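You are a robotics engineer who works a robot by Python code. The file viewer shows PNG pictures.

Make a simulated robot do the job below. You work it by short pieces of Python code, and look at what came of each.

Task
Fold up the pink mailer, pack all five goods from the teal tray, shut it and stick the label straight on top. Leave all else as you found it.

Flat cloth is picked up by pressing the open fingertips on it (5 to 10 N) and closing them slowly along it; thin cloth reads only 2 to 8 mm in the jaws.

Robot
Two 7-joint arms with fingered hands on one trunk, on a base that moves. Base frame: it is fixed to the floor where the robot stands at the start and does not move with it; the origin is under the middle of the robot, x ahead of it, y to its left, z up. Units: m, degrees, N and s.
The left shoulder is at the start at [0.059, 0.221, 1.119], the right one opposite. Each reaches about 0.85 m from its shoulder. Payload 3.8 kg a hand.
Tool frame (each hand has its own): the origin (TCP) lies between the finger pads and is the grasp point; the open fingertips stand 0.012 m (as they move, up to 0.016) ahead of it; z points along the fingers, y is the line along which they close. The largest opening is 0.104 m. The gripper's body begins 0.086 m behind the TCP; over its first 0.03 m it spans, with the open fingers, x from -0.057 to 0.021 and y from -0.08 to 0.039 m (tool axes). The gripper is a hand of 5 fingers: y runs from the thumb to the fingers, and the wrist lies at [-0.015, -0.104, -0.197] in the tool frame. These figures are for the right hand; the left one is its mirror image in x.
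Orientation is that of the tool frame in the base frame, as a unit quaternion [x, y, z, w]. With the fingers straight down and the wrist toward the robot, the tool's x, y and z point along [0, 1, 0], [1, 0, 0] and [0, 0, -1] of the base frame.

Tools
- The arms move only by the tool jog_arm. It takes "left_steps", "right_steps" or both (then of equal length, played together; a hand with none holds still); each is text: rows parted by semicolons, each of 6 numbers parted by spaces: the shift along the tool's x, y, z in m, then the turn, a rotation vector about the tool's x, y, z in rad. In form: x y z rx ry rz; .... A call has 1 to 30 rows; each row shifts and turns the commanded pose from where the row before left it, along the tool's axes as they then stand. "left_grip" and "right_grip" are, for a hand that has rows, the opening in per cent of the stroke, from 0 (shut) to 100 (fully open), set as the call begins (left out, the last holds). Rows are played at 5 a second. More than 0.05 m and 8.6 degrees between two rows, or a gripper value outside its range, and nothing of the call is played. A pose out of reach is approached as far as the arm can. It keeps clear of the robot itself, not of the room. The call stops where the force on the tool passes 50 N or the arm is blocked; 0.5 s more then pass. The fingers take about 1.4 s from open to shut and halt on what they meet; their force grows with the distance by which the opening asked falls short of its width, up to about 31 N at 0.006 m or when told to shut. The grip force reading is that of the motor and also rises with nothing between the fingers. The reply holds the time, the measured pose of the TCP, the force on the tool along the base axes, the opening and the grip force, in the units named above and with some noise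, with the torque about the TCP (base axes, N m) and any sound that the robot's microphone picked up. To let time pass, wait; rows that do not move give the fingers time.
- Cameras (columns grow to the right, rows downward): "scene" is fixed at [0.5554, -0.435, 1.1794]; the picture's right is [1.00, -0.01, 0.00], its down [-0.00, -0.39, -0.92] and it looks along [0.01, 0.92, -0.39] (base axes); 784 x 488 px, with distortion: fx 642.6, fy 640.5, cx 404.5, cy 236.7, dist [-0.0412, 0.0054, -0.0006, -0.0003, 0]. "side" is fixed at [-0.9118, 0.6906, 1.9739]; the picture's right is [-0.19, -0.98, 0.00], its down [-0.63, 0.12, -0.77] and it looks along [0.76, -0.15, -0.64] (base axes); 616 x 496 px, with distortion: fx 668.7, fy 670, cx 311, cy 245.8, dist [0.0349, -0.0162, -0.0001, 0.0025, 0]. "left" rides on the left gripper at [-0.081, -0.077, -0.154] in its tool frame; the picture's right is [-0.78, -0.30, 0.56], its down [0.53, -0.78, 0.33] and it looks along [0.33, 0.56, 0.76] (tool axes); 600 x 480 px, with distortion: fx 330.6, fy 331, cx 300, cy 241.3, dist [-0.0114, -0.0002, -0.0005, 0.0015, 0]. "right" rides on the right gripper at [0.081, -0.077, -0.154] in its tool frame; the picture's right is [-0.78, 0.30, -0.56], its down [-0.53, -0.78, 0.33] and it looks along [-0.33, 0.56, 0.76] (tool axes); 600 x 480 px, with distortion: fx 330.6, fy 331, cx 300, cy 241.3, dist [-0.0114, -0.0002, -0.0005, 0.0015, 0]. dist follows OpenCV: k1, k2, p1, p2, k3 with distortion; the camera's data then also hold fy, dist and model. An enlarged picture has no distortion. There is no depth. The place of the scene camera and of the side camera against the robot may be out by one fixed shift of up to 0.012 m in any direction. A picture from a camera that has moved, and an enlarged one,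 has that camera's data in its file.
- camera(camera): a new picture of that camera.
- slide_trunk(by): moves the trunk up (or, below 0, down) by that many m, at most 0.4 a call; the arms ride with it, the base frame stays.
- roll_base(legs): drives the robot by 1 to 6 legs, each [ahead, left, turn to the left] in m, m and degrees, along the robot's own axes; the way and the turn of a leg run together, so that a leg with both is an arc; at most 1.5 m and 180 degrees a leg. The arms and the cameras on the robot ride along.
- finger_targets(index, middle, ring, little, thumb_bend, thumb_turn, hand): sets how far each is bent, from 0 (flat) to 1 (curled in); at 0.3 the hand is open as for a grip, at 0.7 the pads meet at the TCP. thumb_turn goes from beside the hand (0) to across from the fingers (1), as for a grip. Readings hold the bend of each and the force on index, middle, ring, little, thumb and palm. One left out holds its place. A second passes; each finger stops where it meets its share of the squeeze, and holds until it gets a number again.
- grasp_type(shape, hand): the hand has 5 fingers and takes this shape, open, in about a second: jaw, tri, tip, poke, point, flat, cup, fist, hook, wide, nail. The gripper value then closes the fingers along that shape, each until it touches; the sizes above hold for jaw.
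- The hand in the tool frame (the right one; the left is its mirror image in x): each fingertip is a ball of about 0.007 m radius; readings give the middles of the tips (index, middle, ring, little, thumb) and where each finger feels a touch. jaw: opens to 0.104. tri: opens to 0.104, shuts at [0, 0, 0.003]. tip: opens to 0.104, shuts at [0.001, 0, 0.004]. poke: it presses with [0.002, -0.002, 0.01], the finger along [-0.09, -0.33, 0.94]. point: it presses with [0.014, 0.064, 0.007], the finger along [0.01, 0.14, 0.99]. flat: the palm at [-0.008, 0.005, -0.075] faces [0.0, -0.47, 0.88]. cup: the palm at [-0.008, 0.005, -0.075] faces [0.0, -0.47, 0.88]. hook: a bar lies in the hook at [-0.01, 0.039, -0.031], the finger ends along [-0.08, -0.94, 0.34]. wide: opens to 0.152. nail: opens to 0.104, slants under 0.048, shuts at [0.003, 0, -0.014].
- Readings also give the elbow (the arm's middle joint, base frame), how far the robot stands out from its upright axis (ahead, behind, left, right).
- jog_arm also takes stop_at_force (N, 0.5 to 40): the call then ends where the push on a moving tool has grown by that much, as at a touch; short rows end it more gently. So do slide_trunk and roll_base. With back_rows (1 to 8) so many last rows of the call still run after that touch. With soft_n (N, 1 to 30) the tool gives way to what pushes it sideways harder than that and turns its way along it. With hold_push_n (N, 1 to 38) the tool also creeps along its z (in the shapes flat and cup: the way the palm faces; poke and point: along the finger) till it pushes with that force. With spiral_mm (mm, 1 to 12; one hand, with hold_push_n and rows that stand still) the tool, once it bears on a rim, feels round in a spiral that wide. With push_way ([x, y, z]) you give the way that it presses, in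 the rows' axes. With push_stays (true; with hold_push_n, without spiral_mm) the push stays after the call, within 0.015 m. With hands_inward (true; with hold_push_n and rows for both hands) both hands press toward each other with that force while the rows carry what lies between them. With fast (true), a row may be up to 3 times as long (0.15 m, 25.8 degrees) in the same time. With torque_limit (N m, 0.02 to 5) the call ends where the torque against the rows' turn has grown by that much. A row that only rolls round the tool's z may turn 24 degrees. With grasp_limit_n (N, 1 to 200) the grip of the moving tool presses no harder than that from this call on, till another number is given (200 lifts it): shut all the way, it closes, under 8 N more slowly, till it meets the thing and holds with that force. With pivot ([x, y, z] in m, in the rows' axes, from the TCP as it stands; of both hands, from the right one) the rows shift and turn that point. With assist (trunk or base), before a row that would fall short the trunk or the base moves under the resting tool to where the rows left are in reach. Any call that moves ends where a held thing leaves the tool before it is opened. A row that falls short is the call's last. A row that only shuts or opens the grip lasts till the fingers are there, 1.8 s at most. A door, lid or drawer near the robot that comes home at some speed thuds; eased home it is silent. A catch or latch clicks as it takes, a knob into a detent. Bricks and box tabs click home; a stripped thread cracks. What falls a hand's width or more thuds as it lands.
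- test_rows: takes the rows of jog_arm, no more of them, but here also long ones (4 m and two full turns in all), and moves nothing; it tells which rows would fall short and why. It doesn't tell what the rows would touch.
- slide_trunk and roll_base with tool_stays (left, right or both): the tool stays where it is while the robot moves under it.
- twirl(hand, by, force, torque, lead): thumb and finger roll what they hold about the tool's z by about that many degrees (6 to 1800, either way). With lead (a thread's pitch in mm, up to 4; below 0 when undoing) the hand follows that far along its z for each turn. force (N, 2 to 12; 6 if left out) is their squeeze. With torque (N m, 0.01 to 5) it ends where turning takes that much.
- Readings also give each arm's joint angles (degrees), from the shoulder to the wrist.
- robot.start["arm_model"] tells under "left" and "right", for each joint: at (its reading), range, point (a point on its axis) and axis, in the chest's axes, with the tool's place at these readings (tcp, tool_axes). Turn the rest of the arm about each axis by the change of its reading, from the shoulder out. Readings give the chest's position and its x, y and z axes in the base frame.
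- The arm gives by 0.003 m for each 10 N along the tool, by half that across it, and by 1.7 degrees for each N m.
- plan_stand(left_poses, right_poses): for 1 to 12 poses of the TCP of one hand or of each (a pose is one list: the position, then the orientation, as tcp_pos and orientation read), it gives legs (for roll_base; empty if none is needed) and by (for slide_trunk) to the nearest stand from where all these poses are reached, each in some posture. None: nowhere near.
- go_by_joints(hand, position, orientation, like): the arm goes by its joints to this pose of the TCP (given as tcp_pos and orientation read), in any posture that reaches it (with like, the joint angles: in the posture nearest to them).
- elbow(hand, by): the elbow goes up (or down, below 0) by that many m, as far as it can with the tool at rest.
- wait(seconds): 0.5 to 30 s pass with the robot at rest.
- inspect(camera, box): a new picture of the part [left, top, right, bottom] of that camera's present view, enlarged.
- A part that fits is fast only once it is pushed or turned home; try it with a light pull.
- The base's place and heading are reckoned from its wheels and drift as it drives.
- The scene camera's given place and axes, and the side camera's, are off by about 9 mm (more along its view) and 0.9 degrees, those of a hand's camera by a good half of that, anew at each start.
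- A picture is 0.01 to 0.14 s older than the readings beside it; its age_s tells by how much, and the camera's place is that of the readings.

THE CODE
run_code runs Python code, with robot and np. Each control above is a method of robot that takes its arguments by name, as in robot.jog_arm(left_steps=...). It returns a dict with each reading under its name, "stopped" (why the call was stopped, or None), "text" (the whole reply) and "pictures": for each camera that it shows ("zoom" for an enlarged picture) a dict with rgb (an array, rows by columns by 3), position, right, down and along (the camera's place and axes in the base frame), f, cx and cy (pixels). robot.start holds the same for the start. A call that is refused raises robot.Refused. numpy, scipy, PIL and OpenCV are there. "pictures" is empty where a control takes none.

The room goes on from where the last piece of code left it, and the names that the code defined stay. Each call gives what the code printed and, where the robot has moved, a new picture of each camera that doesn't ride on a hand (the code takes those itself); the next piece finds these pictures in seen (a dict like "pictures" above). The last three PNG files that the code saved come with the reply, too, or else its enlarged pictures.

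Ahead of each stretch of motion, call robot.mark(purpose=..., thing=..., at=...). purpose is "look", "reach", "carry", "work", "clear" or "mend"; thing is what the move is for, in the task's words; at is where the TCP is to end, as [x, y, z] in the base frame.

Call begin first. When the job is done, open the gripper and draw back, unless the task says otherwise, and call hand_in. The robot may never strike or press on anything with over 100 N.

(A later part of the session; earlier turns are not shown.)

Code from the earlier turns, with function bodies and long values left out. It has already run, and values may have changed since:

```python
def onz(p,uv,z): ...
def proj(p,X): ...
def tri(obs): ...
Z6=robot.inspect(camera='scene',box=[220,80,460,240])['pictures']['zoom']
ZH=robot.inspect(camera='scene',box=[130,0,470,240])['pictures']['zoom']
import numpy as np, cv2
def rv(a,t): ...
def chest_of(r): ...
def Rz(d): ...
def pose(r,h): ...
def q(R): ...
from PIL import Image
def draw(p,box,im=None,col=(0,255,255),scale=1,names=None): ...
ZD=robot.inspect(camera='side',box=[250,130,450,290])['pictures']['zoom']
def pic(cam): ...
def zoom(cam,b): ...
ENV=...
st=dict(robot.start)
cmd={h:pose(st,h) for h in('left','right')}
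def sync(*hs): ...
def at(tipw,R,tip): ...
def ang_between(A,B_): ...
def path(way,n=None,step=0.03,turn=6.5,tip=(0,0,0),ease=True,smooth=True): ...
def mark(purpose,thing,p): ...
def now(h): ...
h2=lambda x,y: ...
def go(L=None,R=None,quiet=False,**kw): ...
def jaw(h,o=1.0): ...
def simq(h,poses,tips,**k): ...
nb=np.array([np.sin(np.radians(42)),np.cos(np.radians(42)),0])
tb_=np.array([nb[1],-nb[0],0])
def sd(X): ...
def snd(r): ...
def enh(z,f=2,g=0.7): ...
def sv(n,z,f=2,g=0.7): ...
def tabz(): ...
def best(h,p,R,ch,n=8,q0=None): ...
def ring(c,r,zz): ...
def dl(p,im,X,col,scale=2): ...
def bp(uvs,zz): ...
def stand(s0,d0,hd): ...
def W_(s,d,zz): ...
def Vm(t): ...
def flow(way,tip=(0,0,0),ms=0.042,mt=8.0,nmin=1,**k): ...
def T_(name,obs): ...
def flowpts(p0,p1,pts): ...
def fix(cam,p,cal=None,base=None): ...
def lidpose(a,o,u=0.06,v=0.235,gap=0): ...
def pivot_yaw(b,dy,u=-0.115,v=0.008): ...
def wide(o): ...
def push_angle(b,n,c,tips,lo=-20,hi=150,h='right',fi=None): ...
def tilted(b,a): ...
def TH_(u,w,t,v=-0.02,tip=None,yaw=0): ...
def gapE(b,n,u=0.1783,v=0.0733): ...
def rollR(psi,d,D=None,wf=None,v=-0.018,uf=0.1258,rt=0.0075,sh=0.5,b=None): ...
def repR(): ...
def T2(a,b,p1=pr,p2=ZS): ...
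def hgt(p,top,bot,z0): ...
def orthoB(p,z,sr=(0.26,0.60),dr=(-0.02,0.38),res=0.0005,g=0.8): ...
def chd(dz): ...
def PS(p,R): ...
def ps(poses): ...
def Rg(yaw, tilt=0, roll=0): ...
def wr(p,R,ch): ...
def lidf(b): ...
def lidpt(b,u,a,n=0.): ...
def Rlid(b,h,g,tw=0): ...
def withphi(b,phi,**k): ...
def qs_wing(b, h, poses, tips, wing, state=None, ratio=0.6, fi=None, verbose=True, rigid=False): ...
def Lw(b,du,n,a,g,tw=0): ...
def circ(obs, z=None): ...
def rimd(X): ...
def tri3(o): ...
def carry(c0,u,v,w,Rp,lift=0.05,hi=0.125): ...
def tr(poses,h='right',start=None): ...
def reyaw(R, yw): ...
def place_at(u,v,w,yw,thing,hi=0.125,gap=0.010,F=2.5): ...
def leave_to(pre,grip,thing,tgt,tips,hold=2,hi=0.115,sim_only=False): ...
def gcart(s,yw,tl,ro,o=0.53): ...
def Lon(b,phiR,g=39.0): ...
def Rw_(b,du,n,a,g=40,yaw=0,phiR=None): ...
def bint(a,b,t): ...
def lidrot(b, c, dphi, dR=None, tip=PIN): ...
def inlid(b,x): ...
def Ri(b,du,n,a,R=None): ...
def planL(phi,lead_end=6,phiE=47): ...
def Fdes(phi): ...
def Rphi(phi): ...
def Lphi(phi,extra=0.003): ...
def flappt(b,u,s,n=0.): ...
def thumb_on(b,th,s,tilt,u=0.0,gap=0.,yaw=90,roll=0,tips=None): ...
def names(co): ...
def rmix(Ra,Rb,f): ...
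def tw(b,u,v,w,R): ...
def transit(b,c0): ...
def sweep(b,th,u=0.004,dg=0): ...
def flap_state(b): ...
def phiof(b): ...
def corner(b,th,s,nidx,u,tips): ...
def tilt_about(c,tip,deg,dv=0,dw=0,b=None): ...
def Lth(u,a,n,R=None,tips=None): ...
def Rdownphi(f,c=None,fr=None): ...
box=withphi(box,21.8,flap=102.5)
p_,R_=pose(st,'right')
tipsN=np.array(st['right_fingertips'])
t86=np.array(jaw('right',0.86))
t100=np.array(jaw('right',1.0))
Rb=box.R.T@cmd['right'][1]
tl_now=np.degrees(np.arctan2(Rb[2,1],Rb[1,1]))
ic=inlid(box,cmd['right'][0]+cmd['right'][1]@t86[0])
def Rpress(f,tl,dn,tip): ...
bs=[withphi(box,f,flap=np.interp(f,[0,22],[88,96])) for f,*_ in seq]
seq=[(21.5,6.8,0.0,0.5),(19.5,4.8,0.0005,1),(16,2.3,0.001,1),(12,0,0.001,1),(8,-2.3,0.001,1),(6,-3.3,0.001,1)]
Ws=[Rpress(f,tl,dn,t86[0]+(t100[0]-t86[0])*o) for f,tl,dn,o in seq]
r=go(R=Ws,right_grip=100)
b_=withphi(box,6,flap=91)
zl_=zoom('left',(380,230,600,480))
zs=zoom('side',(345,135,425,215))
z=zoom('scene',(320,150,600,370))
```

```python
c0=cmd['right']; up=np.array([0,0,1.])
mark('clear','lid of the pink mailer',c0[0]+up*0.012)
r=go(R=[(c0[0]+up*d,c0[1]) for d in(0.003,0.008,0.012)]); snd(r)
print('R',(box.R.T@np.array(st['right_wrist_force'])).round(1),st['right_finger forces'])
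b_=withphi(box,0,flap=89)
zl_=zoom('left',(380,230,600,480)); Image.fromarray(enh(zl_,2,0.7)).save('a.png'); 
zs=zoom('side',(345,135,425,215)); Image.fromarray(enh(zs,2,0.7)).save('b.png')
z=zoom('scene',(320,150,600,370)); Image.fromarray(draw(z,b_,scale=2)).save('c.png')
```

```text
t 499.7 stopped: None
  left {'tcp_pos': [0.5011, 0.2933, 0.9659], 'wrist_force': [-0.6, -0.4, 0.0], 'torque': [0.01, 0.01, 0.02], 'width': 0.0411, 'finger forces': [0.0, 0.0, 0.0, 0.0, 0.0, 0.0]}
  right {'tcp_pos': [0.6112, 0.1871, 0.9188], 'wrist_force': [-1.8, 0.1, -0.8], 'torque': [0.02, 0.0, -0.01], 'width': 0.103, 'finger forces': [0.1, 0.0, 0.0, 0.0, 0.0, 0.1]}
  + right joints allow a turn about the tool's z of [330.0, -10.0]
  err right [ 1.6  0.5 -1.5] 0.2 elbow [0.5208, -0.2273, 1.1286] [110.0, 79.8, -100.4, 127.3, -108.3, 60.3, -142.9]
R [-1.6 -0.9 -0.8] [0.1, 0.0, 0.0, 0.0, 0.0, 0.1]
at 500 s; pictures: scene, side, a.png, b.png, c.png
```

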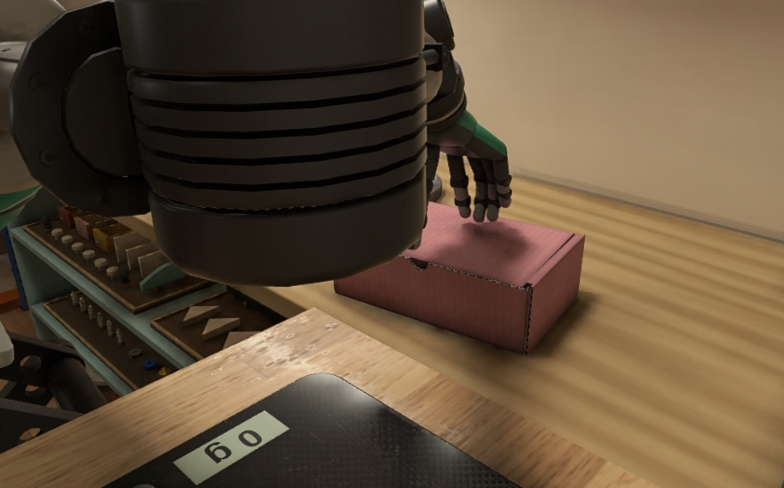

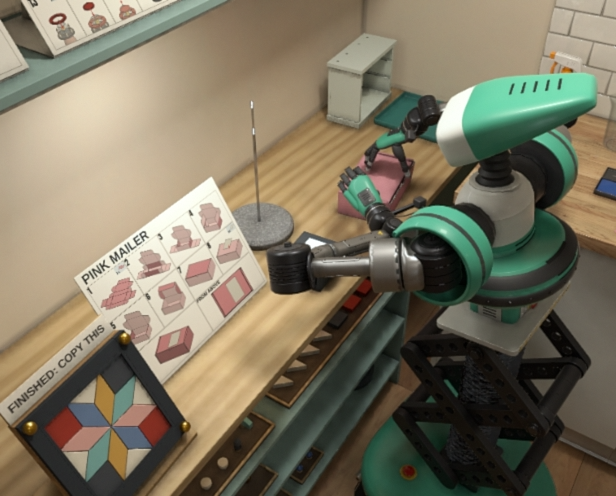

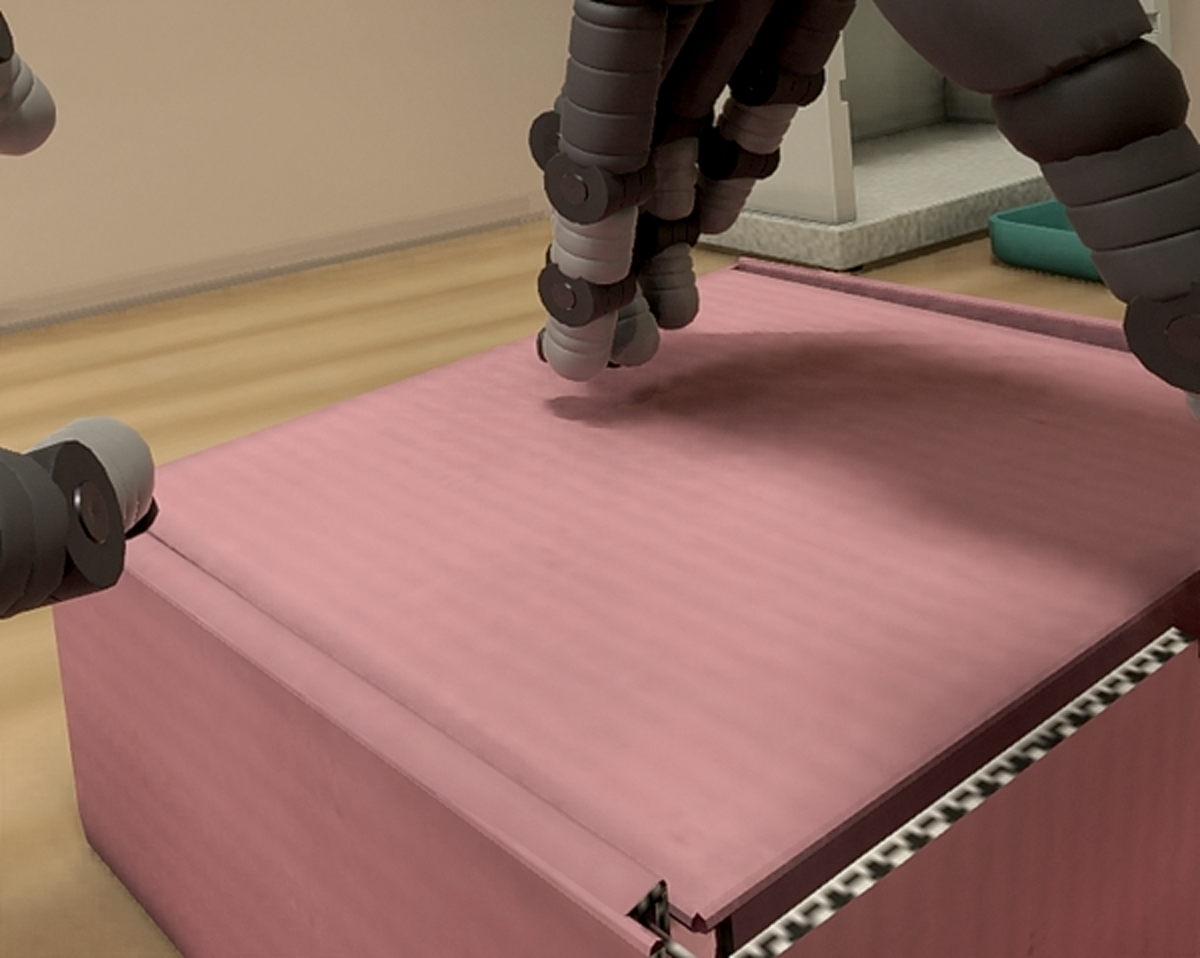

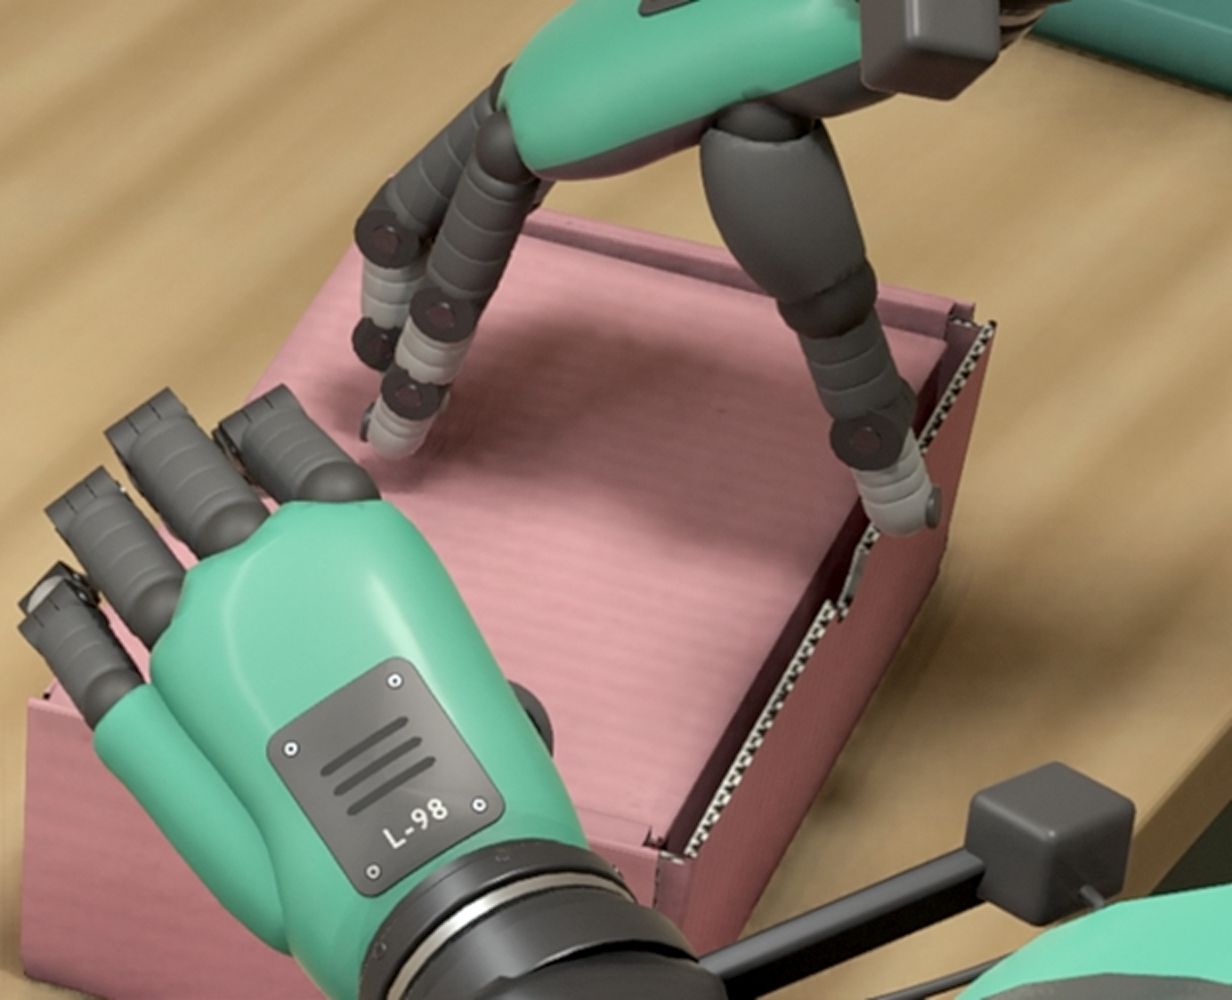

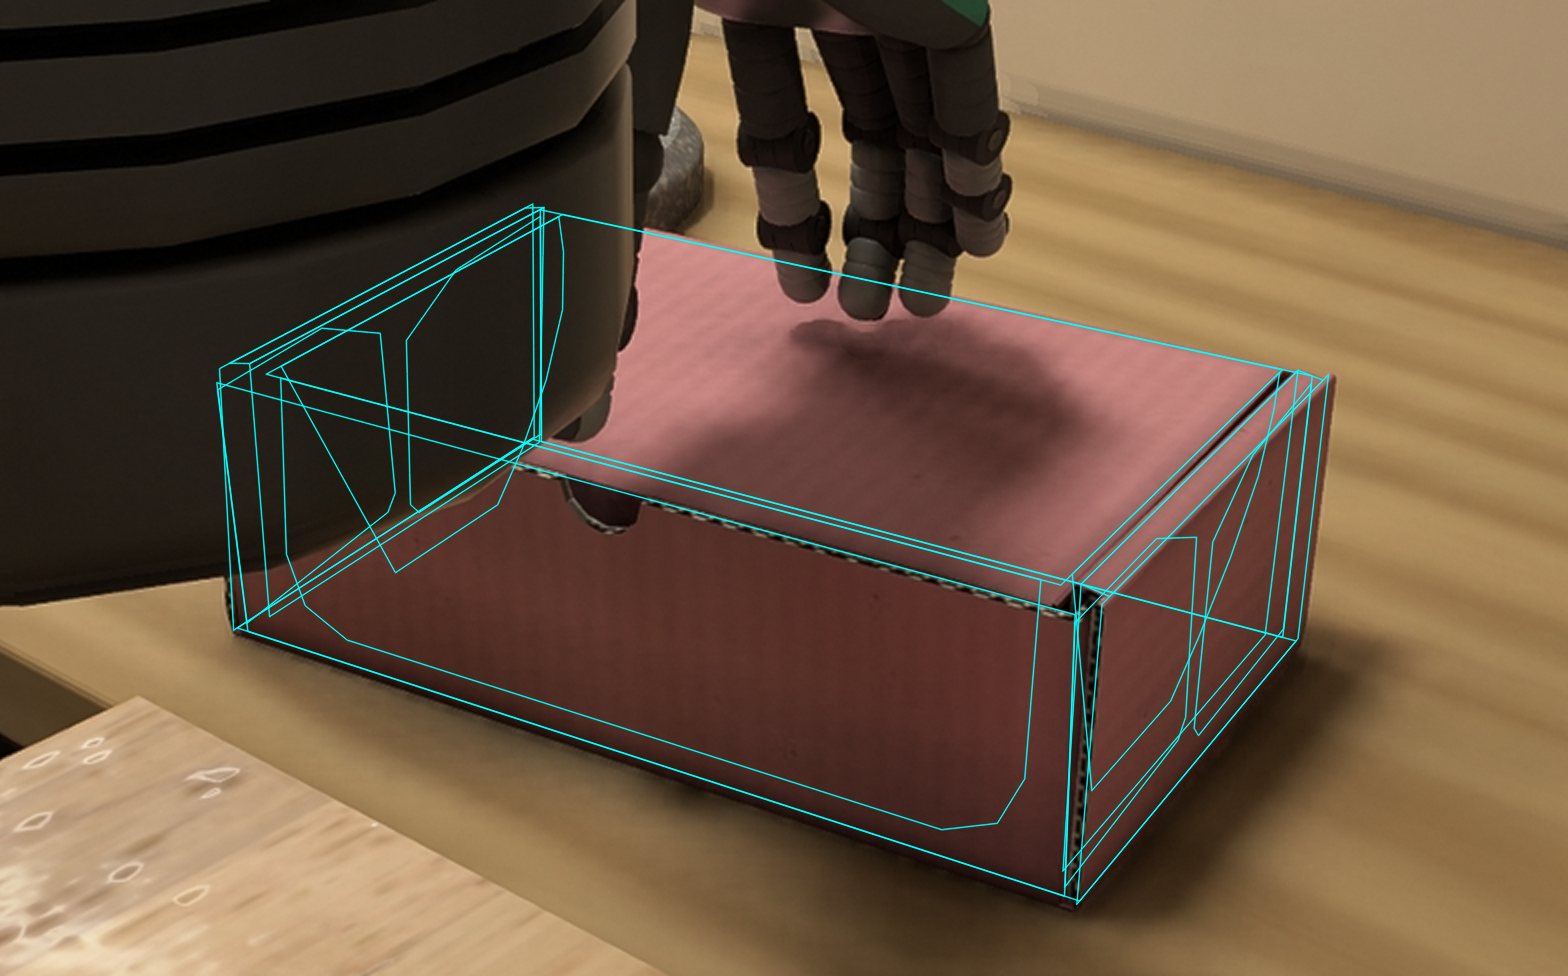

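```python
box=withphi(box,-2.5,flap=88)
za=zoom('side',(275,215,355,295)); sv('a.png',za)
zb=zoom('side',(150,225,275,365)); sv('b.png',zb)
allp={k:v for k,v in globals().items() if isinstance(v,dict) and 'rgb' in v}
lab0=np.array([0.34,0.42,0.897])
for k,v in allp.items():
    try:
        xy=np.array(proj(v,lab0)).ravel(); h_,w_=v['rgb'].shape[:2]; d=(lab0-v['position'])@v['along']
        if d>0 and 0<xy[0]<w_ and 0<xy[1]<h_: print(k,xy.round(0),'px/mm %.2f'%(v['f']/d/1000),np.round(v['position'],2))
    except Exception as e: pass
```

```text
PD [323. 251.] px/mm 0.40 [-0.91  0.69  1.97]
Z6 [105. 321.] px/mm 2.17 [ 0.56 -0.44  1.18]
ZH [284. 377.] px/mm 1.44 [ 0.56 -0.44  1.18]
ZD [224. 378.] px/mm 1.23 [-0.91  0.69  1.97]
cS [240. 178.] px/mm 0.72 [ 0.56 -0.44  1.18]
cD [326. 247.] px/mm 0.40 [-0.92  0.7   1.97]
A1 [240. 178.] px/mm 0.72 [ 0.56 -0.44  1.18]
A2 [240. 178.] px/mm 0.72 [ 0.56 -0.44  1.18]
sc [240. 178.] px/mm 0.72 [ 0.56 -0.44  1.18]
za [372. 199.] px/mm 2.50 [-0.92  0.7   1.97]
zc [60. 28.] px/mm 2.48 [ 0.56 -0.44  1.18]
pz [326. 247.] px/mm 0.40 [-0.92  0.7   1.97]
at 500 s; pictures: a.png, b.png
```

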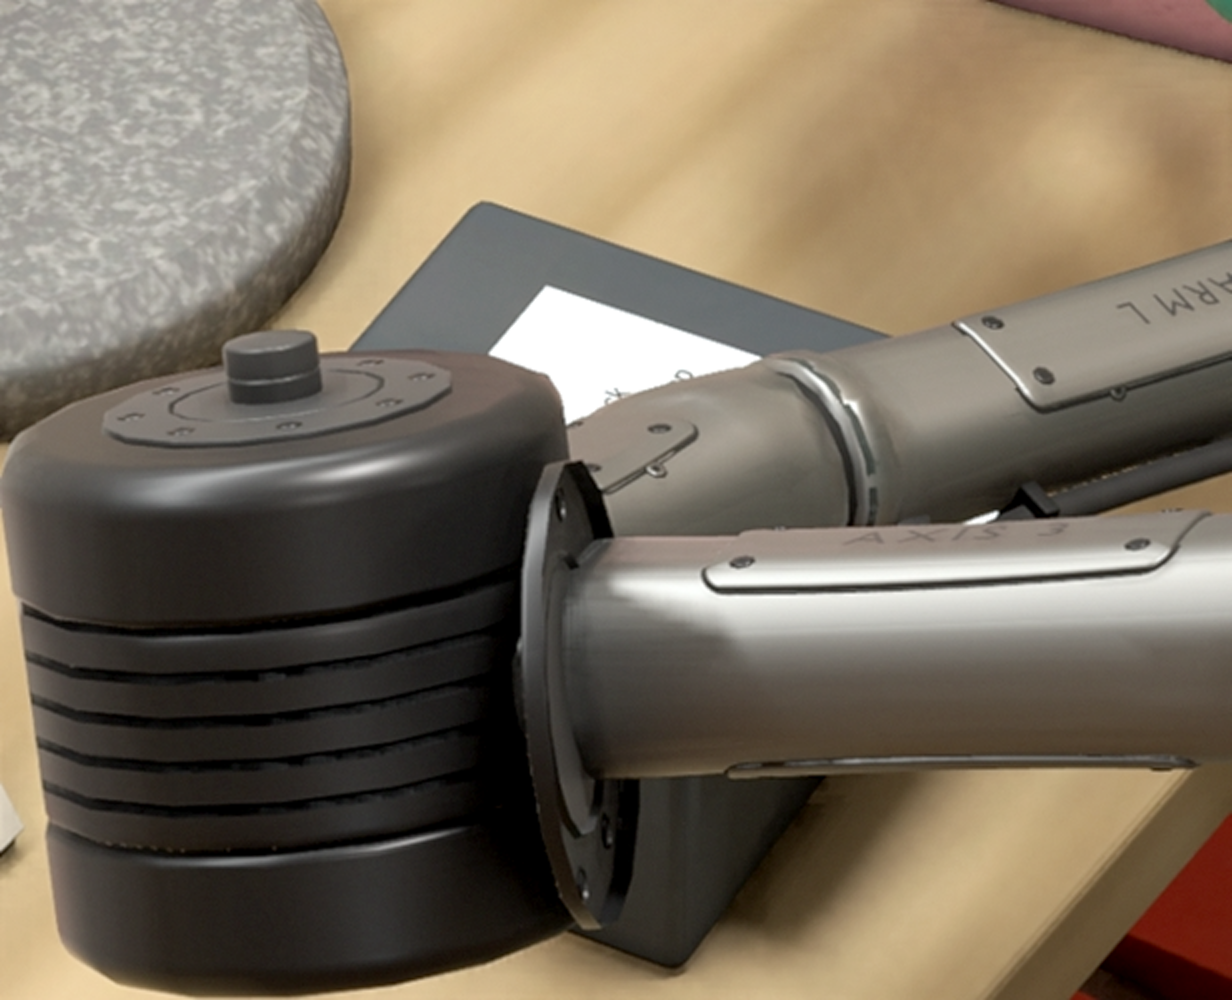

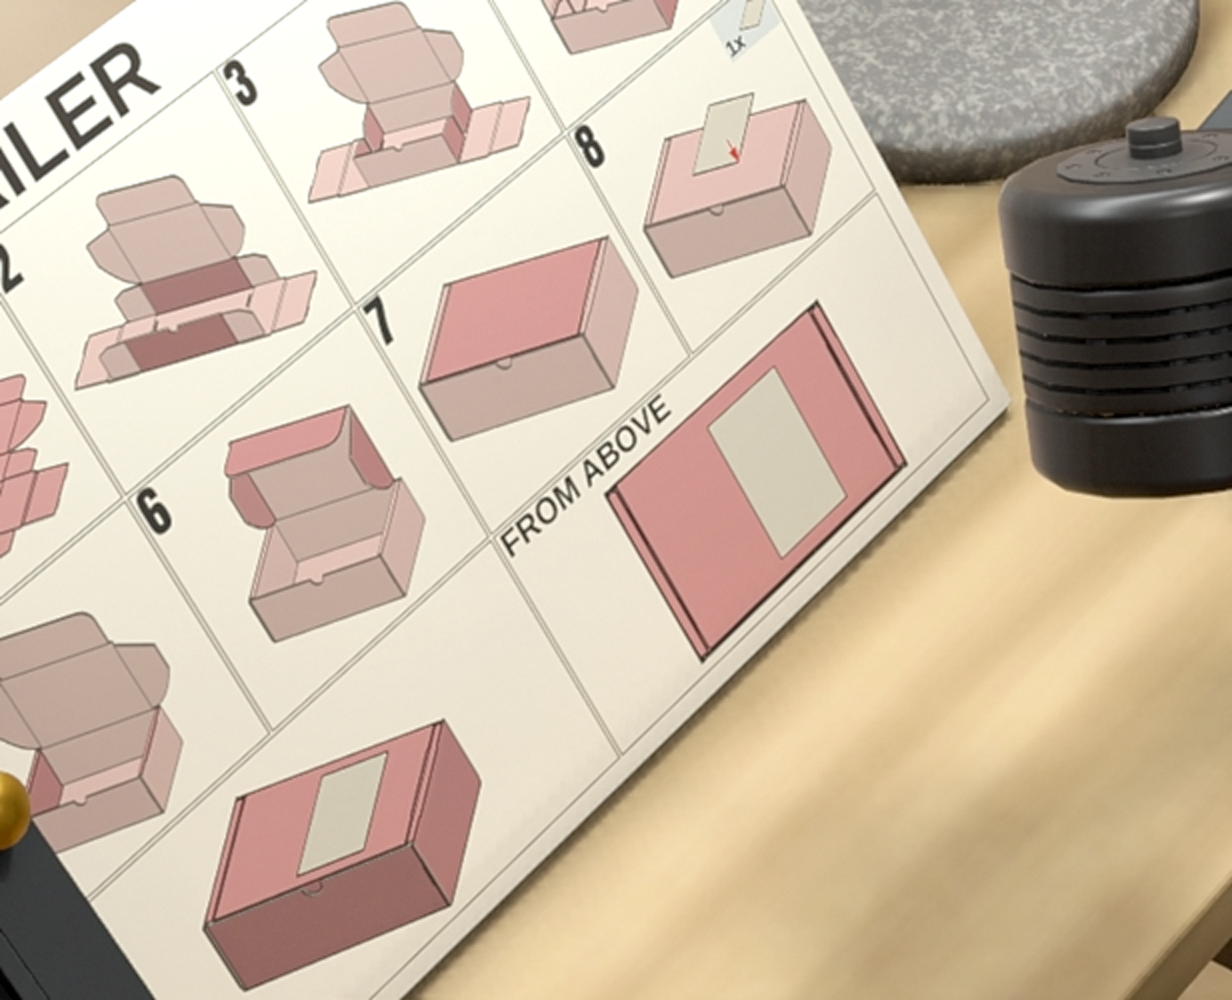

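```python
def crop(v,c,rad_mm,name,out=1200,g=0.8):
    xy=np.array(proj(v,c)).ravel(); d=(c-v['position'])@v['along']; r_=rad_mm*v['f']/d/1000
    x0,y0=xy[0]-r_,xy[1]-r_*0.7; k=out/(2*r_)
    M=np.array([[k,0,-x0*k],[0,k,-y0*k]]); im=cv2.warpAffine(np.ascontiguousarray(v['rgb']),M,(out,int(out*0.7)),flags=cv2.INTER_CUBIC)
    Image.fromarray((255*(im/255.)**g).astype(np.uint8)).save(name); return lambda x,y:(x/k+x0,y/k+y0)
lab0=np.array([0.33,0.425,0.88])
mZ6=crop(Z6,lab0,110,'a.png'); mZD=crop(ZD,lab0,130,'b.png'); mZH=crop(ZH,lab0,110,'c.png')
```

```text
at 500 s; pictures: a.png, b.png, c.png
```

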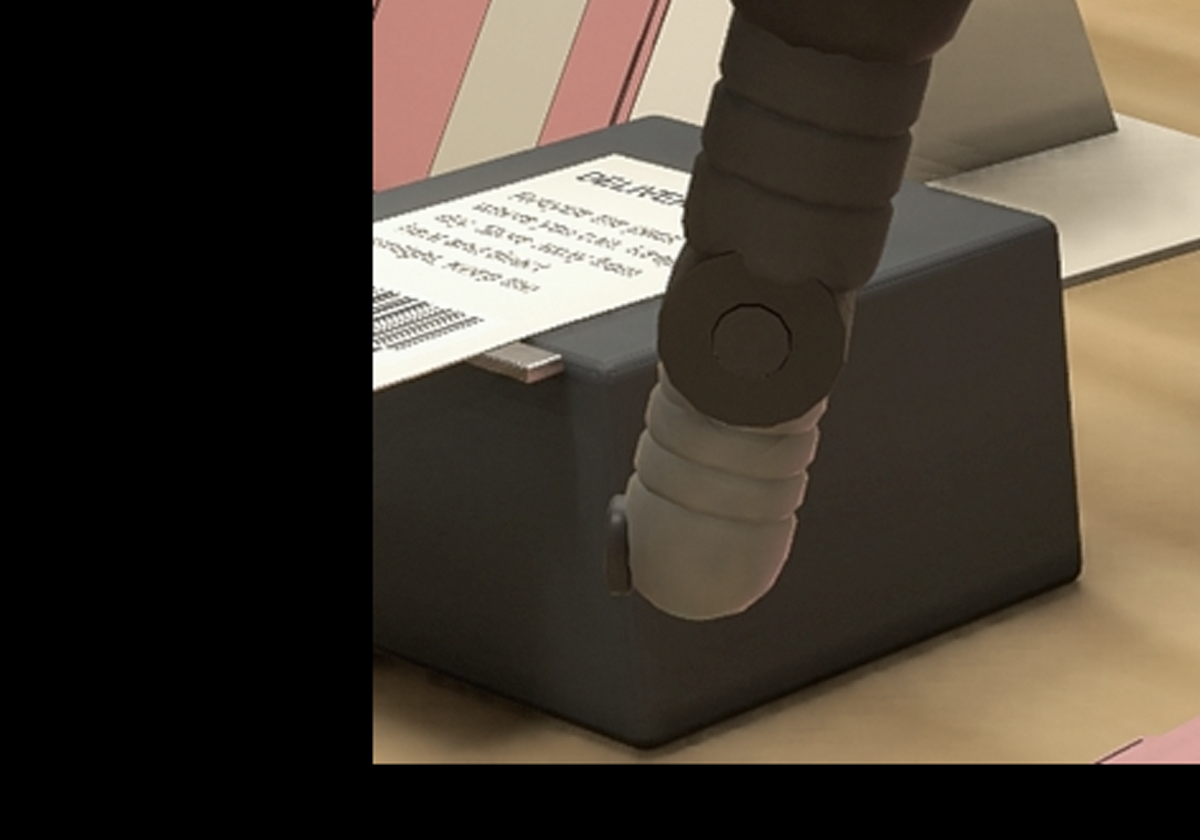

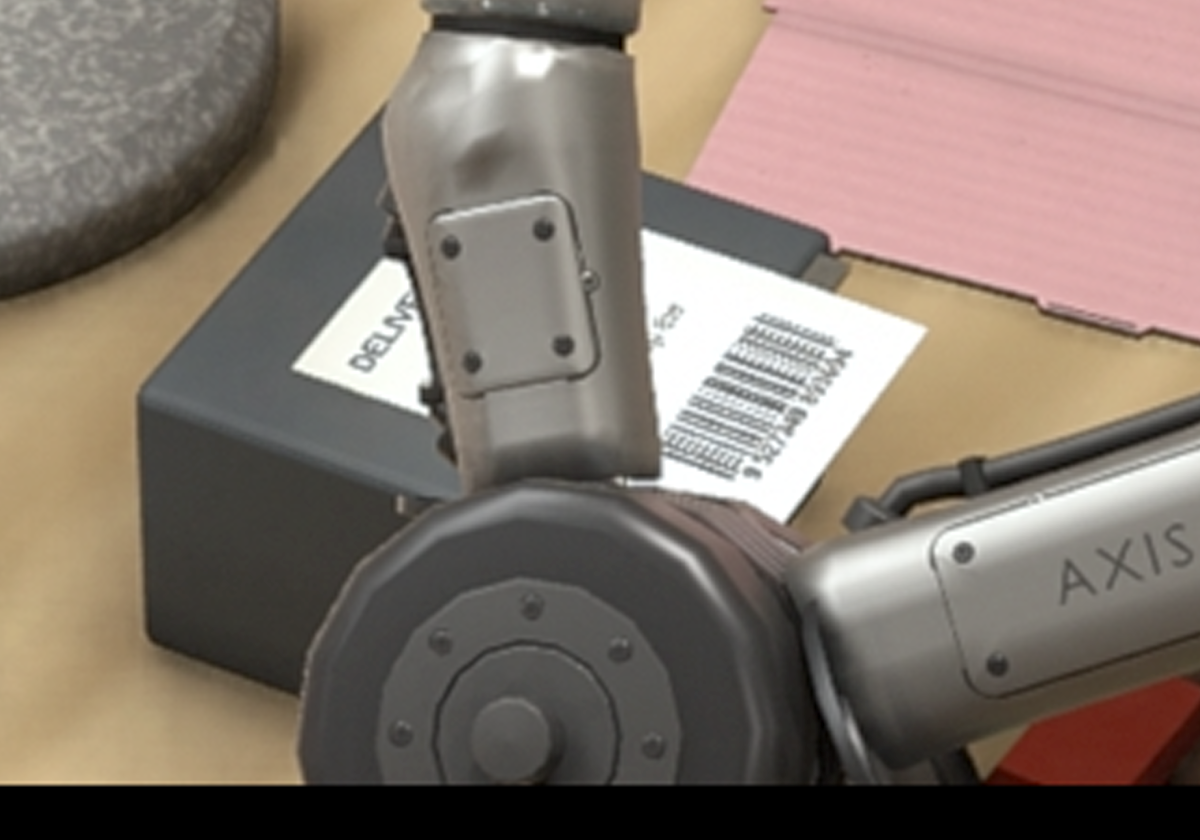

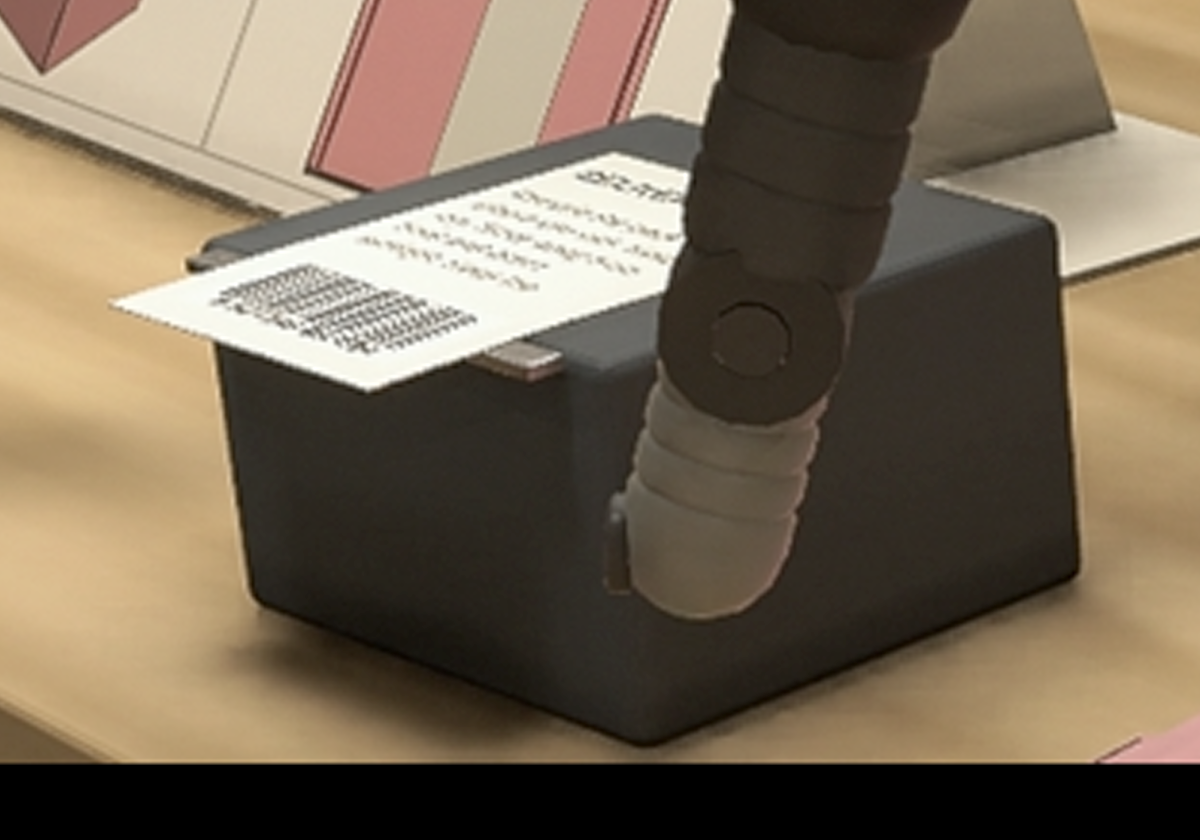

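```python
cal={c:pic(c) for c in('scene','side')}; raw={c:robot.camera(camera=c)['pictures'][c] for c in('scene','side')}
def axes(p): return np.array([p['right'],p['down'],p['along']],float).T
def recal(p,c):
    print(c,np.round(p['position'],4),np.round(raw[c]['position'],4),np.round(cal[c]['position'],4))
    q=dict(p); Rc=axes(cal[c])@np.linalg.inv(axes(raw[c])); A_=Rc@axes(p); q['right'],q['down'],q['along']=A_.T; q['position']=np.array(cal[c]['position']); return q
ZHc=recal(ZH,'scene'); ZDc=recal(ZD,'side')
def T3_(o):
    x=tri(o); return np.array(x[0] if isinstance(x,tuple) else x)
BLc=T3_([(ZHc,mZH(617,152)),(ZDc,mZD(292,368))]); FRc=T3_([(ZHc,mZH(368,391)),(ZDc,mZD(928,330))])
print('BL',BLc.round(4),sd(BLc),'FR',FRc.round(4),sd(FRc))
zl0=(BLc[2]+FRc[2])/2
FLc=np.array(onz(ZHc,mZH(108,303),zl0)).ravel(); BRc=np.array(onz(za,h2(547,287),zl0)).ravel()
print('FL',FLc.round(4),sd(FLc),'BR',BRc.round(4),sd(BRc))
for n_,(x,y) in dict(plateR=(528,368),bodyFR=(598,372),bodyBR=(1055,222),bodyBL=(655,116),bodyFL=(205,246)).items(): print(n_,sd(np.array(onz(ZHc,mZH(x,y),zl0-0.001)).ravel()))
print('box c',sd(box.c),'shoulders'); ch_=chest_of(st)
for s_ in np.arange(-0.3,0.31,0.05):
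    print(round(s_,2),[int(1000*float(np.min(ENV['counter'](np.array([W_(s_,d_,0.90)]))))) for d_ in np.arange(0,-0.31,-0.05)])
```

```text
scene [ 0.5554 -0.435   1.1794] [ 0.5554 -0.435   1.1794] [ 0.5613 -0.4419  1.1769]
side [-0.9118  0.6906  1.9739] [-0.9118  0.6906  1.9739] [-0.9158  0.7005  1.9727]
BL [0.3253 0.5004 0.8971] [[-0.4695  0.1584]] FR [0.3128 0.3635 0.8959] [[-0.3872  0.0483]]
FL [0.2535 0.413  0.8965] [[-0.4643  0.0454]] BR [0.3828 0.452  0.8965] [[-0.3943  0.1609]]
plateR [[-0.3786  0.0753]]
bodyFR [[-0.3675  0.082 ]]
bodyBR [[-0.3739  0.1902]]
bodyBL [[-0.4915  0.1843]]
bodyFL [[-0.484  0.077]]
box c [[-0.0499  0.1433]] shoulders
-0.3 [283, 273, 271, 271, 271, 271, 271]
-0.25 [235, 223, 221, 221, 221, 221, 221]
-0.2 [189, 174, 171, 171, 171, 171, 171]
-0.15 [146, 125, 121, 121, 121, 121, 121]
-0.1 [108, 77, 71, 71, 71, 71, 71]
-0.05 [84, 38, 21, 21, 21, 21, 21]
-0.0 [81, 31, -12, -12, -12, -12, -12]
0.05 [81, 31, -12, -12, -12, -12, -12]
0.1 [81, 31, -12, -12, -12, -12, -12]
0.15 [81, 31, -12, -12, -12, -12, -12]
0.2 [81, 31, -12, -12, -12, -12, -12]
0.25 [81, 31, -12, -12, -12, -12, -12]
0.3 [81, 31, -12, -12, -12, -12, -12]
at 500 s; pictures: none, as the robot has not moved
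```

```python
print(np.array(tri3(0)).round(4)); print(np.array(tri3(0.3)).round(4))
e_l=((BLc-FLc)+(BRc-FRc)); e_l[2]=0; LEN=np.linalg.norm(e_l)/2; e_l/=np.linalg.norm(e_l)
e_w=((FRc-FLc)+(BRc-BLc)); e_w[2]=0; WID=np.linalg.norm(e_w)/2; e_w/=np.linalg.norm(e_w)
print(LEN,WID,np.degrees(np.arctan2(e_l[1],e_l[0]))-90,np.degrees(np.arctan2(e_w[1],e_w[0])))
labyaw=(2*(np.degrees(np.arctan2(e_l[1],e_l[0]))-90)+np.degrees(np.arctan2(e_w[1],e_w[0])))/3
LabR0=Rz(labyaw); Labc0=(BLc+BRc+FLc+FRc)/4
def labplace(al,dz=0.0,b=None,dv=0.0):
    b=b or box; U_,A_,N_=lidf(b); Rl=np.array([U_,-A_,N_]).T; cen=lidpt(b,0,0.069-dv,0.0015+0.0004)
    far=cen+Rl[:,1]*LEN/2; Rt=rv(U_,np.radians(-al))@Rl
    return far-Rt[:,1]*LEN/2+np.array([0,0,dz]),Rt
def grasp_in_label(var,psi,beta,du=0.0,depth=0.014,roll=0):
    z_=np.array([np.sin(np.radians(psi)),np.cos(np.radians(psi)),0]); y_=np.array([0,0,1. if var=='T' else -1.])
    R_=np.array([np.cross(y_,z_),y_,z_]).T; R_=rv(np.cross([0,0,1.],z_),np.radians(beta))@R_@rv([0,0,1.],np.radians(roll))
    return at(np.array([du,-LEN/2+depth,0]),R_,np.array([0,0,0.003]))
def comp(L_,g): return L_[0]+L_[1]@g[0],L_[1]@g[1]
def mir(t): return np.array(t)*[-1,1,1]
tT0=mir(tri3(0.0)); tT3=mir(tri3(0.25))
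for var,psi,beta,al in[('T',30,5,22),('T',45,10,22),('T',55,12,24),('F',0,0,26),('F',25,0,26),('F',-25,0,26)]:
    g=grasp_in_label(var,psi,beta); cP=comp((Labc0,LabR0),g); cQ=comp(labplace(al),g)
    print(var,psi,beta,al,'turn from now',round(ang_between(cmd['left'][1],cP[1])))
    pre=(cP[0]-cP[1][:,2]*0.05,cP[1]); mid=(cmd['left'][0]+np.array([0,0,0.03])-nb*0.06-tb_*0.06,rmix(cmd['left'][1],cP[1],0.4))
    W1=flow([cmd['left'],mid,pre,cP]); W2=flow([cP,(cP[0]+[0,0,0.05],cP[1]),(cQ[0]+[0,0,0.04],cQ[1]),cQ])
    _,q1=simq('left',W1,tT3,verbose=False); simq('left',[cP],tT3,q0=q1,thr=0.03)
    _,q2=simq('left',W2,tT0,verbose=False,q0=q1); simq('left',[cQ],tT0,q0=q2,box=box,thr=0.03)
```

```text
[[ 0.0091  0.0066  0.0043]
 [-0.0092  0.0074  0.0044]
 [-0.0253 -0.007  -0.0555]
 [-0.0355 -0.0076 -0.0622]
 [-0.0003 -0.0081  0.0031]]
[[ 0.0091  0.0222  0.0043]
 [-0.0092  0.023   0.0044]
 [-0.0253 -0.007  -0.0555]
 [-0.0355 -0.0076 -0.0622]
 [-0.0003 -0.0237  0.0031]]
0.11299583967816 0.07617453056692561 -38.87825119595854 -39.99929896396919
T 30 5 22 turn from now 40
   0  thumb/disp:-21 ring/disp:-2 little/disp:-2 index/disp:9 middle/disp:10 thumb/bench:30 ('q', [74.0, 56.0, -139.0, 128.0, -97.0, -103.0, 124.0], 'elb', [-0.74, -0.08, 0.2])
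   0  cam/counter:1 thumb/F:14 thumb/lid:14 thumb/flap:19 ('q', [65.0, -11.0, -100.0, 85.0, -49.0, -93.0, 104.0], 'elb', [-0.42, -0.1, 0.13])
T 45 10 22 turn from now 34
   0  thumb/disp:-20 ring/disp:-11 little/disp:-10 index/disp:9 middle/disp:9 wrist/bench:23 palm/disp:26 palm/bench:28 ('q', [79.0, 71.0, -139.0, 129.0, -106.0, -83.0, 142.0], 'elb', [-0.79, -0.11, 0.23])
   0  thumb/lid:15 thumb/F:16 thumb/flap:20 palm/F:21 elbow/disp:23 palm/eFL:25 palm/sL:25 palm/oL:26 palm/iL:27 fore/disp:28 upper/disp:29 ('q', [71.0, -1.0, -102.0, 96.0, -45.0, -81.0, 113.0], 'elb', [-0.46, -0.06, 0.15])
T 55 12 24 turn from now 34
   0  thumb/disp:-20 ring/disp:-10 little/disp:-9 index/disp:8 middle/disp:9 wrist/bench:11 palm/disp:26 ('q', [86.0, 76.0, -141.0, 127.0, -114.0, -74.0, 156.0], 'elb', [-0.81, -0.13, 0.25])
   0  palm/sL:15 palm/oL:16 palm/F:17 palm/eFL:18 palm/iL:19 thumb/lid:19 thumb/F:22 wrist/F:23 palm/lid:25 thumb/flap:25 wrist/eFL:26 wrist/oL:26 palm/flap:29 wrist/sL:29 palm/wL:30 ('q', [77.0, 4.0, -105.0, 100.0, -42.0, -72.0, 124.0], 'elb', [-0.48, -0.03, 0.18])
F 0 0 26 turn from now 166
   0 IKERR 101 middle/disp:-23 index/disp:-23 thumb/disp:10 ring/disp:12 little/disp:18 middle/bench:22 index/bench:27 ('q', [-64.0, -21.0, -29.0, 142.0, -47.0, -9.0, 170.0], 'elb', [-0.52, -0.56, 0.2])
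   0 IKERR 292 middle/F:16 middle/lid:21 index/F:21 middle/flap:23 index/lid:24 index/flap:27 ('q', [-64.0, -21.0, -61.0, 136.0, -42.0, -28.0, 170.0], 'elb', [-0.51, -0.56, 0.21])
F 25 0 26 turn from now 158
   0 IKERR 80 index/disp:-27 middle/disp:-19 thumb/disp:10 ring/disp:20 middle/bench:22 index/bench:27 ('q', [-43.0, -14.0, -25.0, 142.0, -24.0, -33.0, 170.0], 'elb', [-0.55, -0.51, 0.1])
   0 IKERR 186 middle/F:17 index/F:19 index/lid:21 middle/lid:21 index/flap:23 middle/flap:24 ('q', [-0.0, -21.0, -40.0, 119.0, -10.0, -72.0, 170.0], 'elb', [-0.45, -0.35, 0.03])
F -25 0 26 turn from now 174
   0 IKERR 256 middle/disp:-27 index/disp:-19 ring/disp:-3 little/disp:-3 thumb/disp:10 middle/bench:22 index/bench:27 ('q', [-64.0, -21.0, -36.0, 142.0, -41.0, -26.0, 170.0], 'elb', [-0.52, -0.56, 0.2])
   0 IKERR 368 middle/F:14 middle/lid:17 middle/flap:19 index/F:21 index/lid:25 ring/lid:27 ring/F:27 index/flap:28 ('q', [-64.0, -21.0, -58.0, 138.0, -40.0, -25.0, 170.0], 'elb', [-0.51, -0.56, 0.21])
at 500 s; pictures: none, as the robot has not moved
```

```python
def boxsdf(P,c,R_,half):
    q=np.abs((np.atleast_2d(P)-c)@R_)-half; return np.linalg.norm(np.maximum(q,0),axis=1)+np.minimum(q.max(axis=1),0)
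dc=Labc0+LabR0@np.array([0,0.028,0]); dc[2]=(0.8213+0.896)/2
pc=Labc0+LabR0@np.array([0,-0.025,-0.003])
ENV['disp']=lambda P: np.minimum(boxsdf(P,dc,LabR0,np.array([0.061,0.056,0.0375])),boxsdf(P,pc,LabR0,np.array([0.05,0.006,0.002])))
print(sd(dc-LabR0[:,1]*0.056),sd(pc-LabR0[:,1]*0.006))
def labdist(S,L_): return boxsdf(S[:,:3],L_[0],L_[1],np.array([WID/2,LEN/2,0.0002]))-S[:,3]
for psi,beta in[(35,0),(40,2),(45,4),(50,6)]:
    g=grasp_in_label('T',psi,beta,du=-0.008); cP=comp((Labc0,LabR0),g)
    pre=(cP[0]-cP[1][:,2]*0.05,cP[1]); mid=(cmd['left'][0]+np.array([0,0,0.03])-nb*0.06-tb_*0.06,rmix(cmd['left'][1],cP[1],0.4))
    W1=flow([cmd['left'],mid,pre,cP]); _,q1=simq('left',W1,tT3,verbose=False); print('psi',psi,'beta',beta); o,_=simq('left',[cP],tT3,q0=q1,thr=0.03)
    S,N=o[-1]; d_=labdist(S,(Labc0,LabR0)); print('   label:',{n:int(1000*d_[N==n].min()) for n in('ring','little','palm','thumb','index','middle')})
    for al in(26,32):
        cQ=comp(labplace(al),grasp_in_label('T',psi,-4.6,du=-0.008))
        W2=flow([cP,(cP[0]+[0,0,0.05],cP[1]),(cQ[0]+[0,0,0.04],cQ[1]),cQ]); _,q2=simq('left',W2,tT0,verbose=False,q0=q1); simq('left',[cQ],tT0,q0=q2,box=box,thr=0.035)
```

```text
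[[-0.4275  0.0753]] [[-0.4273  0.0723]]
psi 35 beta 0
   0  thumb/disp:7 palm/bench:15 middle/disp:15 index/disp:19 ring/disp:19 little/disp:20 wrist/bench:22 thumb/bench:26 ('q', [75.0, 58.0, -140.0, 123.0, -103.0, -104.0, 131.0], 'elb', [-0.75, -0.08, 0.2])
   label: {'ring': 4, 'little': 17, 'palm': 48, 'thumb': 13, 'index': 12, 'middle': 13}
   0  cam/counter:-1 thumb/F:15 thumb/lid:18 thumb/flap:21 palm/F:25 palm/eFL:30 palm/sL:31 palm/iL:32 palm/oL:33 little/lid:33 ring/lid:35 ('q', [65.0, -9.0, -103.0, 85.0, -56.0, -93.0, 111.0], 'elb', [-0.43, -0.09, 0.13])
   0  cam/counter:25 thumb/F:29 thumb/lid:29 thumb/flap:34 ('q', [66.0, -8.0, -100.0, 89.0, -49.0, -93.0, 110.0], 'elb', [-0.43, -0.08, 0.13])
psi 40 beta 2
   0  thumb/disp:7 palm/bench:13 middle/disp:15 ring/disp:16 little/disp:16 wrist/bench:17 index/disp:19 thumb/bench:27 ('q', [76.0, 62.0, -140.0, 124.0, -106.0, -97.0, 137.0], 'elb', [-0.76, -0.09, 0.21])
   label: {'ring': 5, 'little': 18, 'palm': 48, 'thumb': 13, 'index': 12, 'middle': 13}
   0  cam/counter:12 thumb/F:14 palm/F:17 thumb/lid:17 thumb/flap:20 palm/eFL:21 palm/sL:22 palm/oL:24 palm/iL:24 palm/lid:28 palm/flap:29 little/lid:31 ring/lid:33 palm/wL:34 ('q', [65.0, -6.0, -103.0, 88.0, -57.0, -90.0, 116.0], 'elb', [-0.44, -0.08, 0.13])
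   0  palm/F:28 thumb/F:28 thumb/lid:29 cam/counter:31 palm/eFL:32 palm/sL:32 palm/oL:33 thumb/flap:33 palm/iL:34 ('q', [67.0, -5.0, -101.0, 91.0, -50.0, -90.0, 115.0], 'elb', [-0.44, -0.07, 0.13])
psi 45 beta 4
   0  thumb/disp:8 wrist/bench:11 little/disp:12 ring/disp:12 palm/bench:14 middle/disp:14 index/disp:19 thumb/bench:29 ('q', [78.0, 66.0, -140.0, 124.0, -108.0, -91.0, 143.0], 'elb', [-0.78, -0.1, 0.23])
   label: {'ring': 6, 'little': 18, 'palm': 48, 'thumb': 13, 'index': 12, 'middle': 13}
   0  palm/F:9 palm/eFL:12 thumb/F:14 palm/sL:14 palm/oL:14 thumb/lid:16 palm/iL:16 thumb/flap:19 palm/lid:21 palm/flap:21 palm/wL:27 cam/counter:27 little/lid:29 wrist/F:30 ring/lid:31 wrist/eFL:34 ('q', [67.0, -4.0, -104.0, 89.0, -58.0, -87.0, 121.0], 'elb', [-0.45, -0.07, 0.13])
   0  palm/F:20 palm/eFL:23 palm/sL:23 palm/oL:24 palm/iL:26 thumb/F:28 thumb/lid:28 palm/lid:30 palm/flap:32 thumb/flap:32 wrist/F:35 ('q', [68.0, -3.0, -102.0, 93.0, -52.0, -87.0, 120.0], 'elb', [-0.45, -0.07, 0.14])
psi 50 beta 6
   0  wrist/bench:6 little/disp:7 thumb/disp:8 ring/disp:9 middle/disp:14 palm/bench:17 index/disp:19 ('q', [81.0, 70.0, -141.0, 124.0, -112.0, -86.0, 150.0], 'elb', [-0.79, -0.11, 0.24])
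   label: {'ring': 7, 'little': 18, 'palm': 47, 'thumb': 13, 'index': 12, 'middle': 12}
   0  palm/F:1 palm/eFL:4 palm/oL:5 palm/sL:6 palm/iL:8 thumb/F:13 palm/lid:13 palm/flap:15 thumb/lid:15 thumb/flap:18 palm/wL:19 wrist/F:22 wrist/eFL:25 little/lid:27 wrist/oL:30 ring/lid:30 wrist/sL:34 elbow/disp:35 wrist/iL:35 ('q', [68.0, -1.0, -105.0, 90.0, -60.0, -84.0, 126.0], 'elb', [-0.46, -0.06, 0.14])
   0  palm/F:11 palm/eFL:14 palm/sL:15 palm/oL:15 palm/iL:18 palm/lid:23 palm/flap:25 wrist/F:26 thumb/F:27 thumb/lid:28 palm/wL:29 wrist/eFL:29 thumb/flap:31 wrist/oL:32 ('q', [70.0, -1.0, -103.0, 94.0, -53.0, -84.0, 126.0], 'elb', [-0.46, -0.06, 0.14])
at 500 s; pictures: none, as the robot has not moved
```

```python
print('counter corner',sd(np.array(onz(cal['scene'],(315,308),0.91)).ravel()))
PSI=40; gL=grasp_in_label('T',PSI,9,du=-0.008); cP=comp((Labc0,LabR0),gL)
pre=(cP[0]-cP[1][:,2]*0.040-nb*0.008,cP[1]); print(box.inv(cP[0]).round(3),box.inv(pre[0]).round(3))
sync('left','right')
c0=cmd['left']
wyL=[c0,(box.P(-0.215,-0.075,0.150),rmix(c0[1],cP[1],0.25)),(box.P(-0.32,-0.125,0.125),rmix(c0[1],cP[1],0.7)),pre]
WL=flow(wyL,ms=0.035)
tT4=mir(tri3(0.35))
o,q1=simq('left',WL+path([pre,cP],n=3),tT4,box=box,thr=0.03)
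print([ (int(1000*labdist(S,(Labc0,LabR0)).min()),str(N[labdist(S,(Labc0,LabR0)).argmin()])) for S,N in o])
t100=np.array(jaw('right',1.0))
Rwait=at(box.P(0.004,0.052,0.165),box.Rh(90,-4,0),t100[4])
c0=cmd['right']; WR=flow([c0,(c0[0]+box.R@np.array([0,0.02,0.04]),c0[1]),Rwait],ms=0.03)
_,qr=simq('right',WR,t100,box=box,other=o[:len(WL)],thr=0.015)
print(tr(WL,'left'),tr(WR,'right'),len(WL),len(WR))
_=simq('left',[cmd['left']],mir(tri3(1.0)),box=box,thr=0.03)
```

```text
counter corner [[-0.029  -0.0822]]
[[-0.395 -0.028  0.073]] [[-0.424 -0.064  0.079]]
   4 IKERR 12  
   5 IKERR 20  
   6 IKERR 23  
   7 IKERR 19  
   8 IKERR 14  
   9 IKERR 7  
   15  thumb/disp:21 middle/disp:24 ring/disp:29 little/disp:29 index/disp:30 
   16  thumb/disp:10 ring/disp:16 little/disp:17 middle/disp:19 index/disp:22 thumb/bench:29 palm/bench:29 wrist/bench:29 ('q', [76.0, 70.0, -137.0, 130.0, -104.0, -87.0, 137.0], 'elb', [-0.79, -0.11, 0.23])
[(78, 'palm'), (80, 'palm'), (83, 'palm'), (89, 'palm'), (94, 'palm'), (89, 'little'), (86, 'little'), (89, 'thumb'), (82, 'thumb'), (72, 'thumb'), (61, 'thumb'), (49, 'thumb'), (36, 'thumb'), (25, 'thumb'), (19, 'thumb'), (15, 'ring'), (5, 'ring')]
   6   ('q', [113.0, 53.0, -96.0, 93.0, -96.0, 64.0, -154.0], 'elb', [0.12, -0.29, 0.34])
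 row 5, 6, 7, 8 (row 5: joint 4 at its end (1 is at the shoulder); short by 0.015 m and 1.0 degrees; another posture of the arm reaches the last pose; OK 14 7
   0   ('q', [87.0, 32.0, -110.0, 130.0, -36.0, -77.0, 132.0], 'elb', [-0.62, -0.01, 0.23])
at 500 s; pictures: scene, side
```

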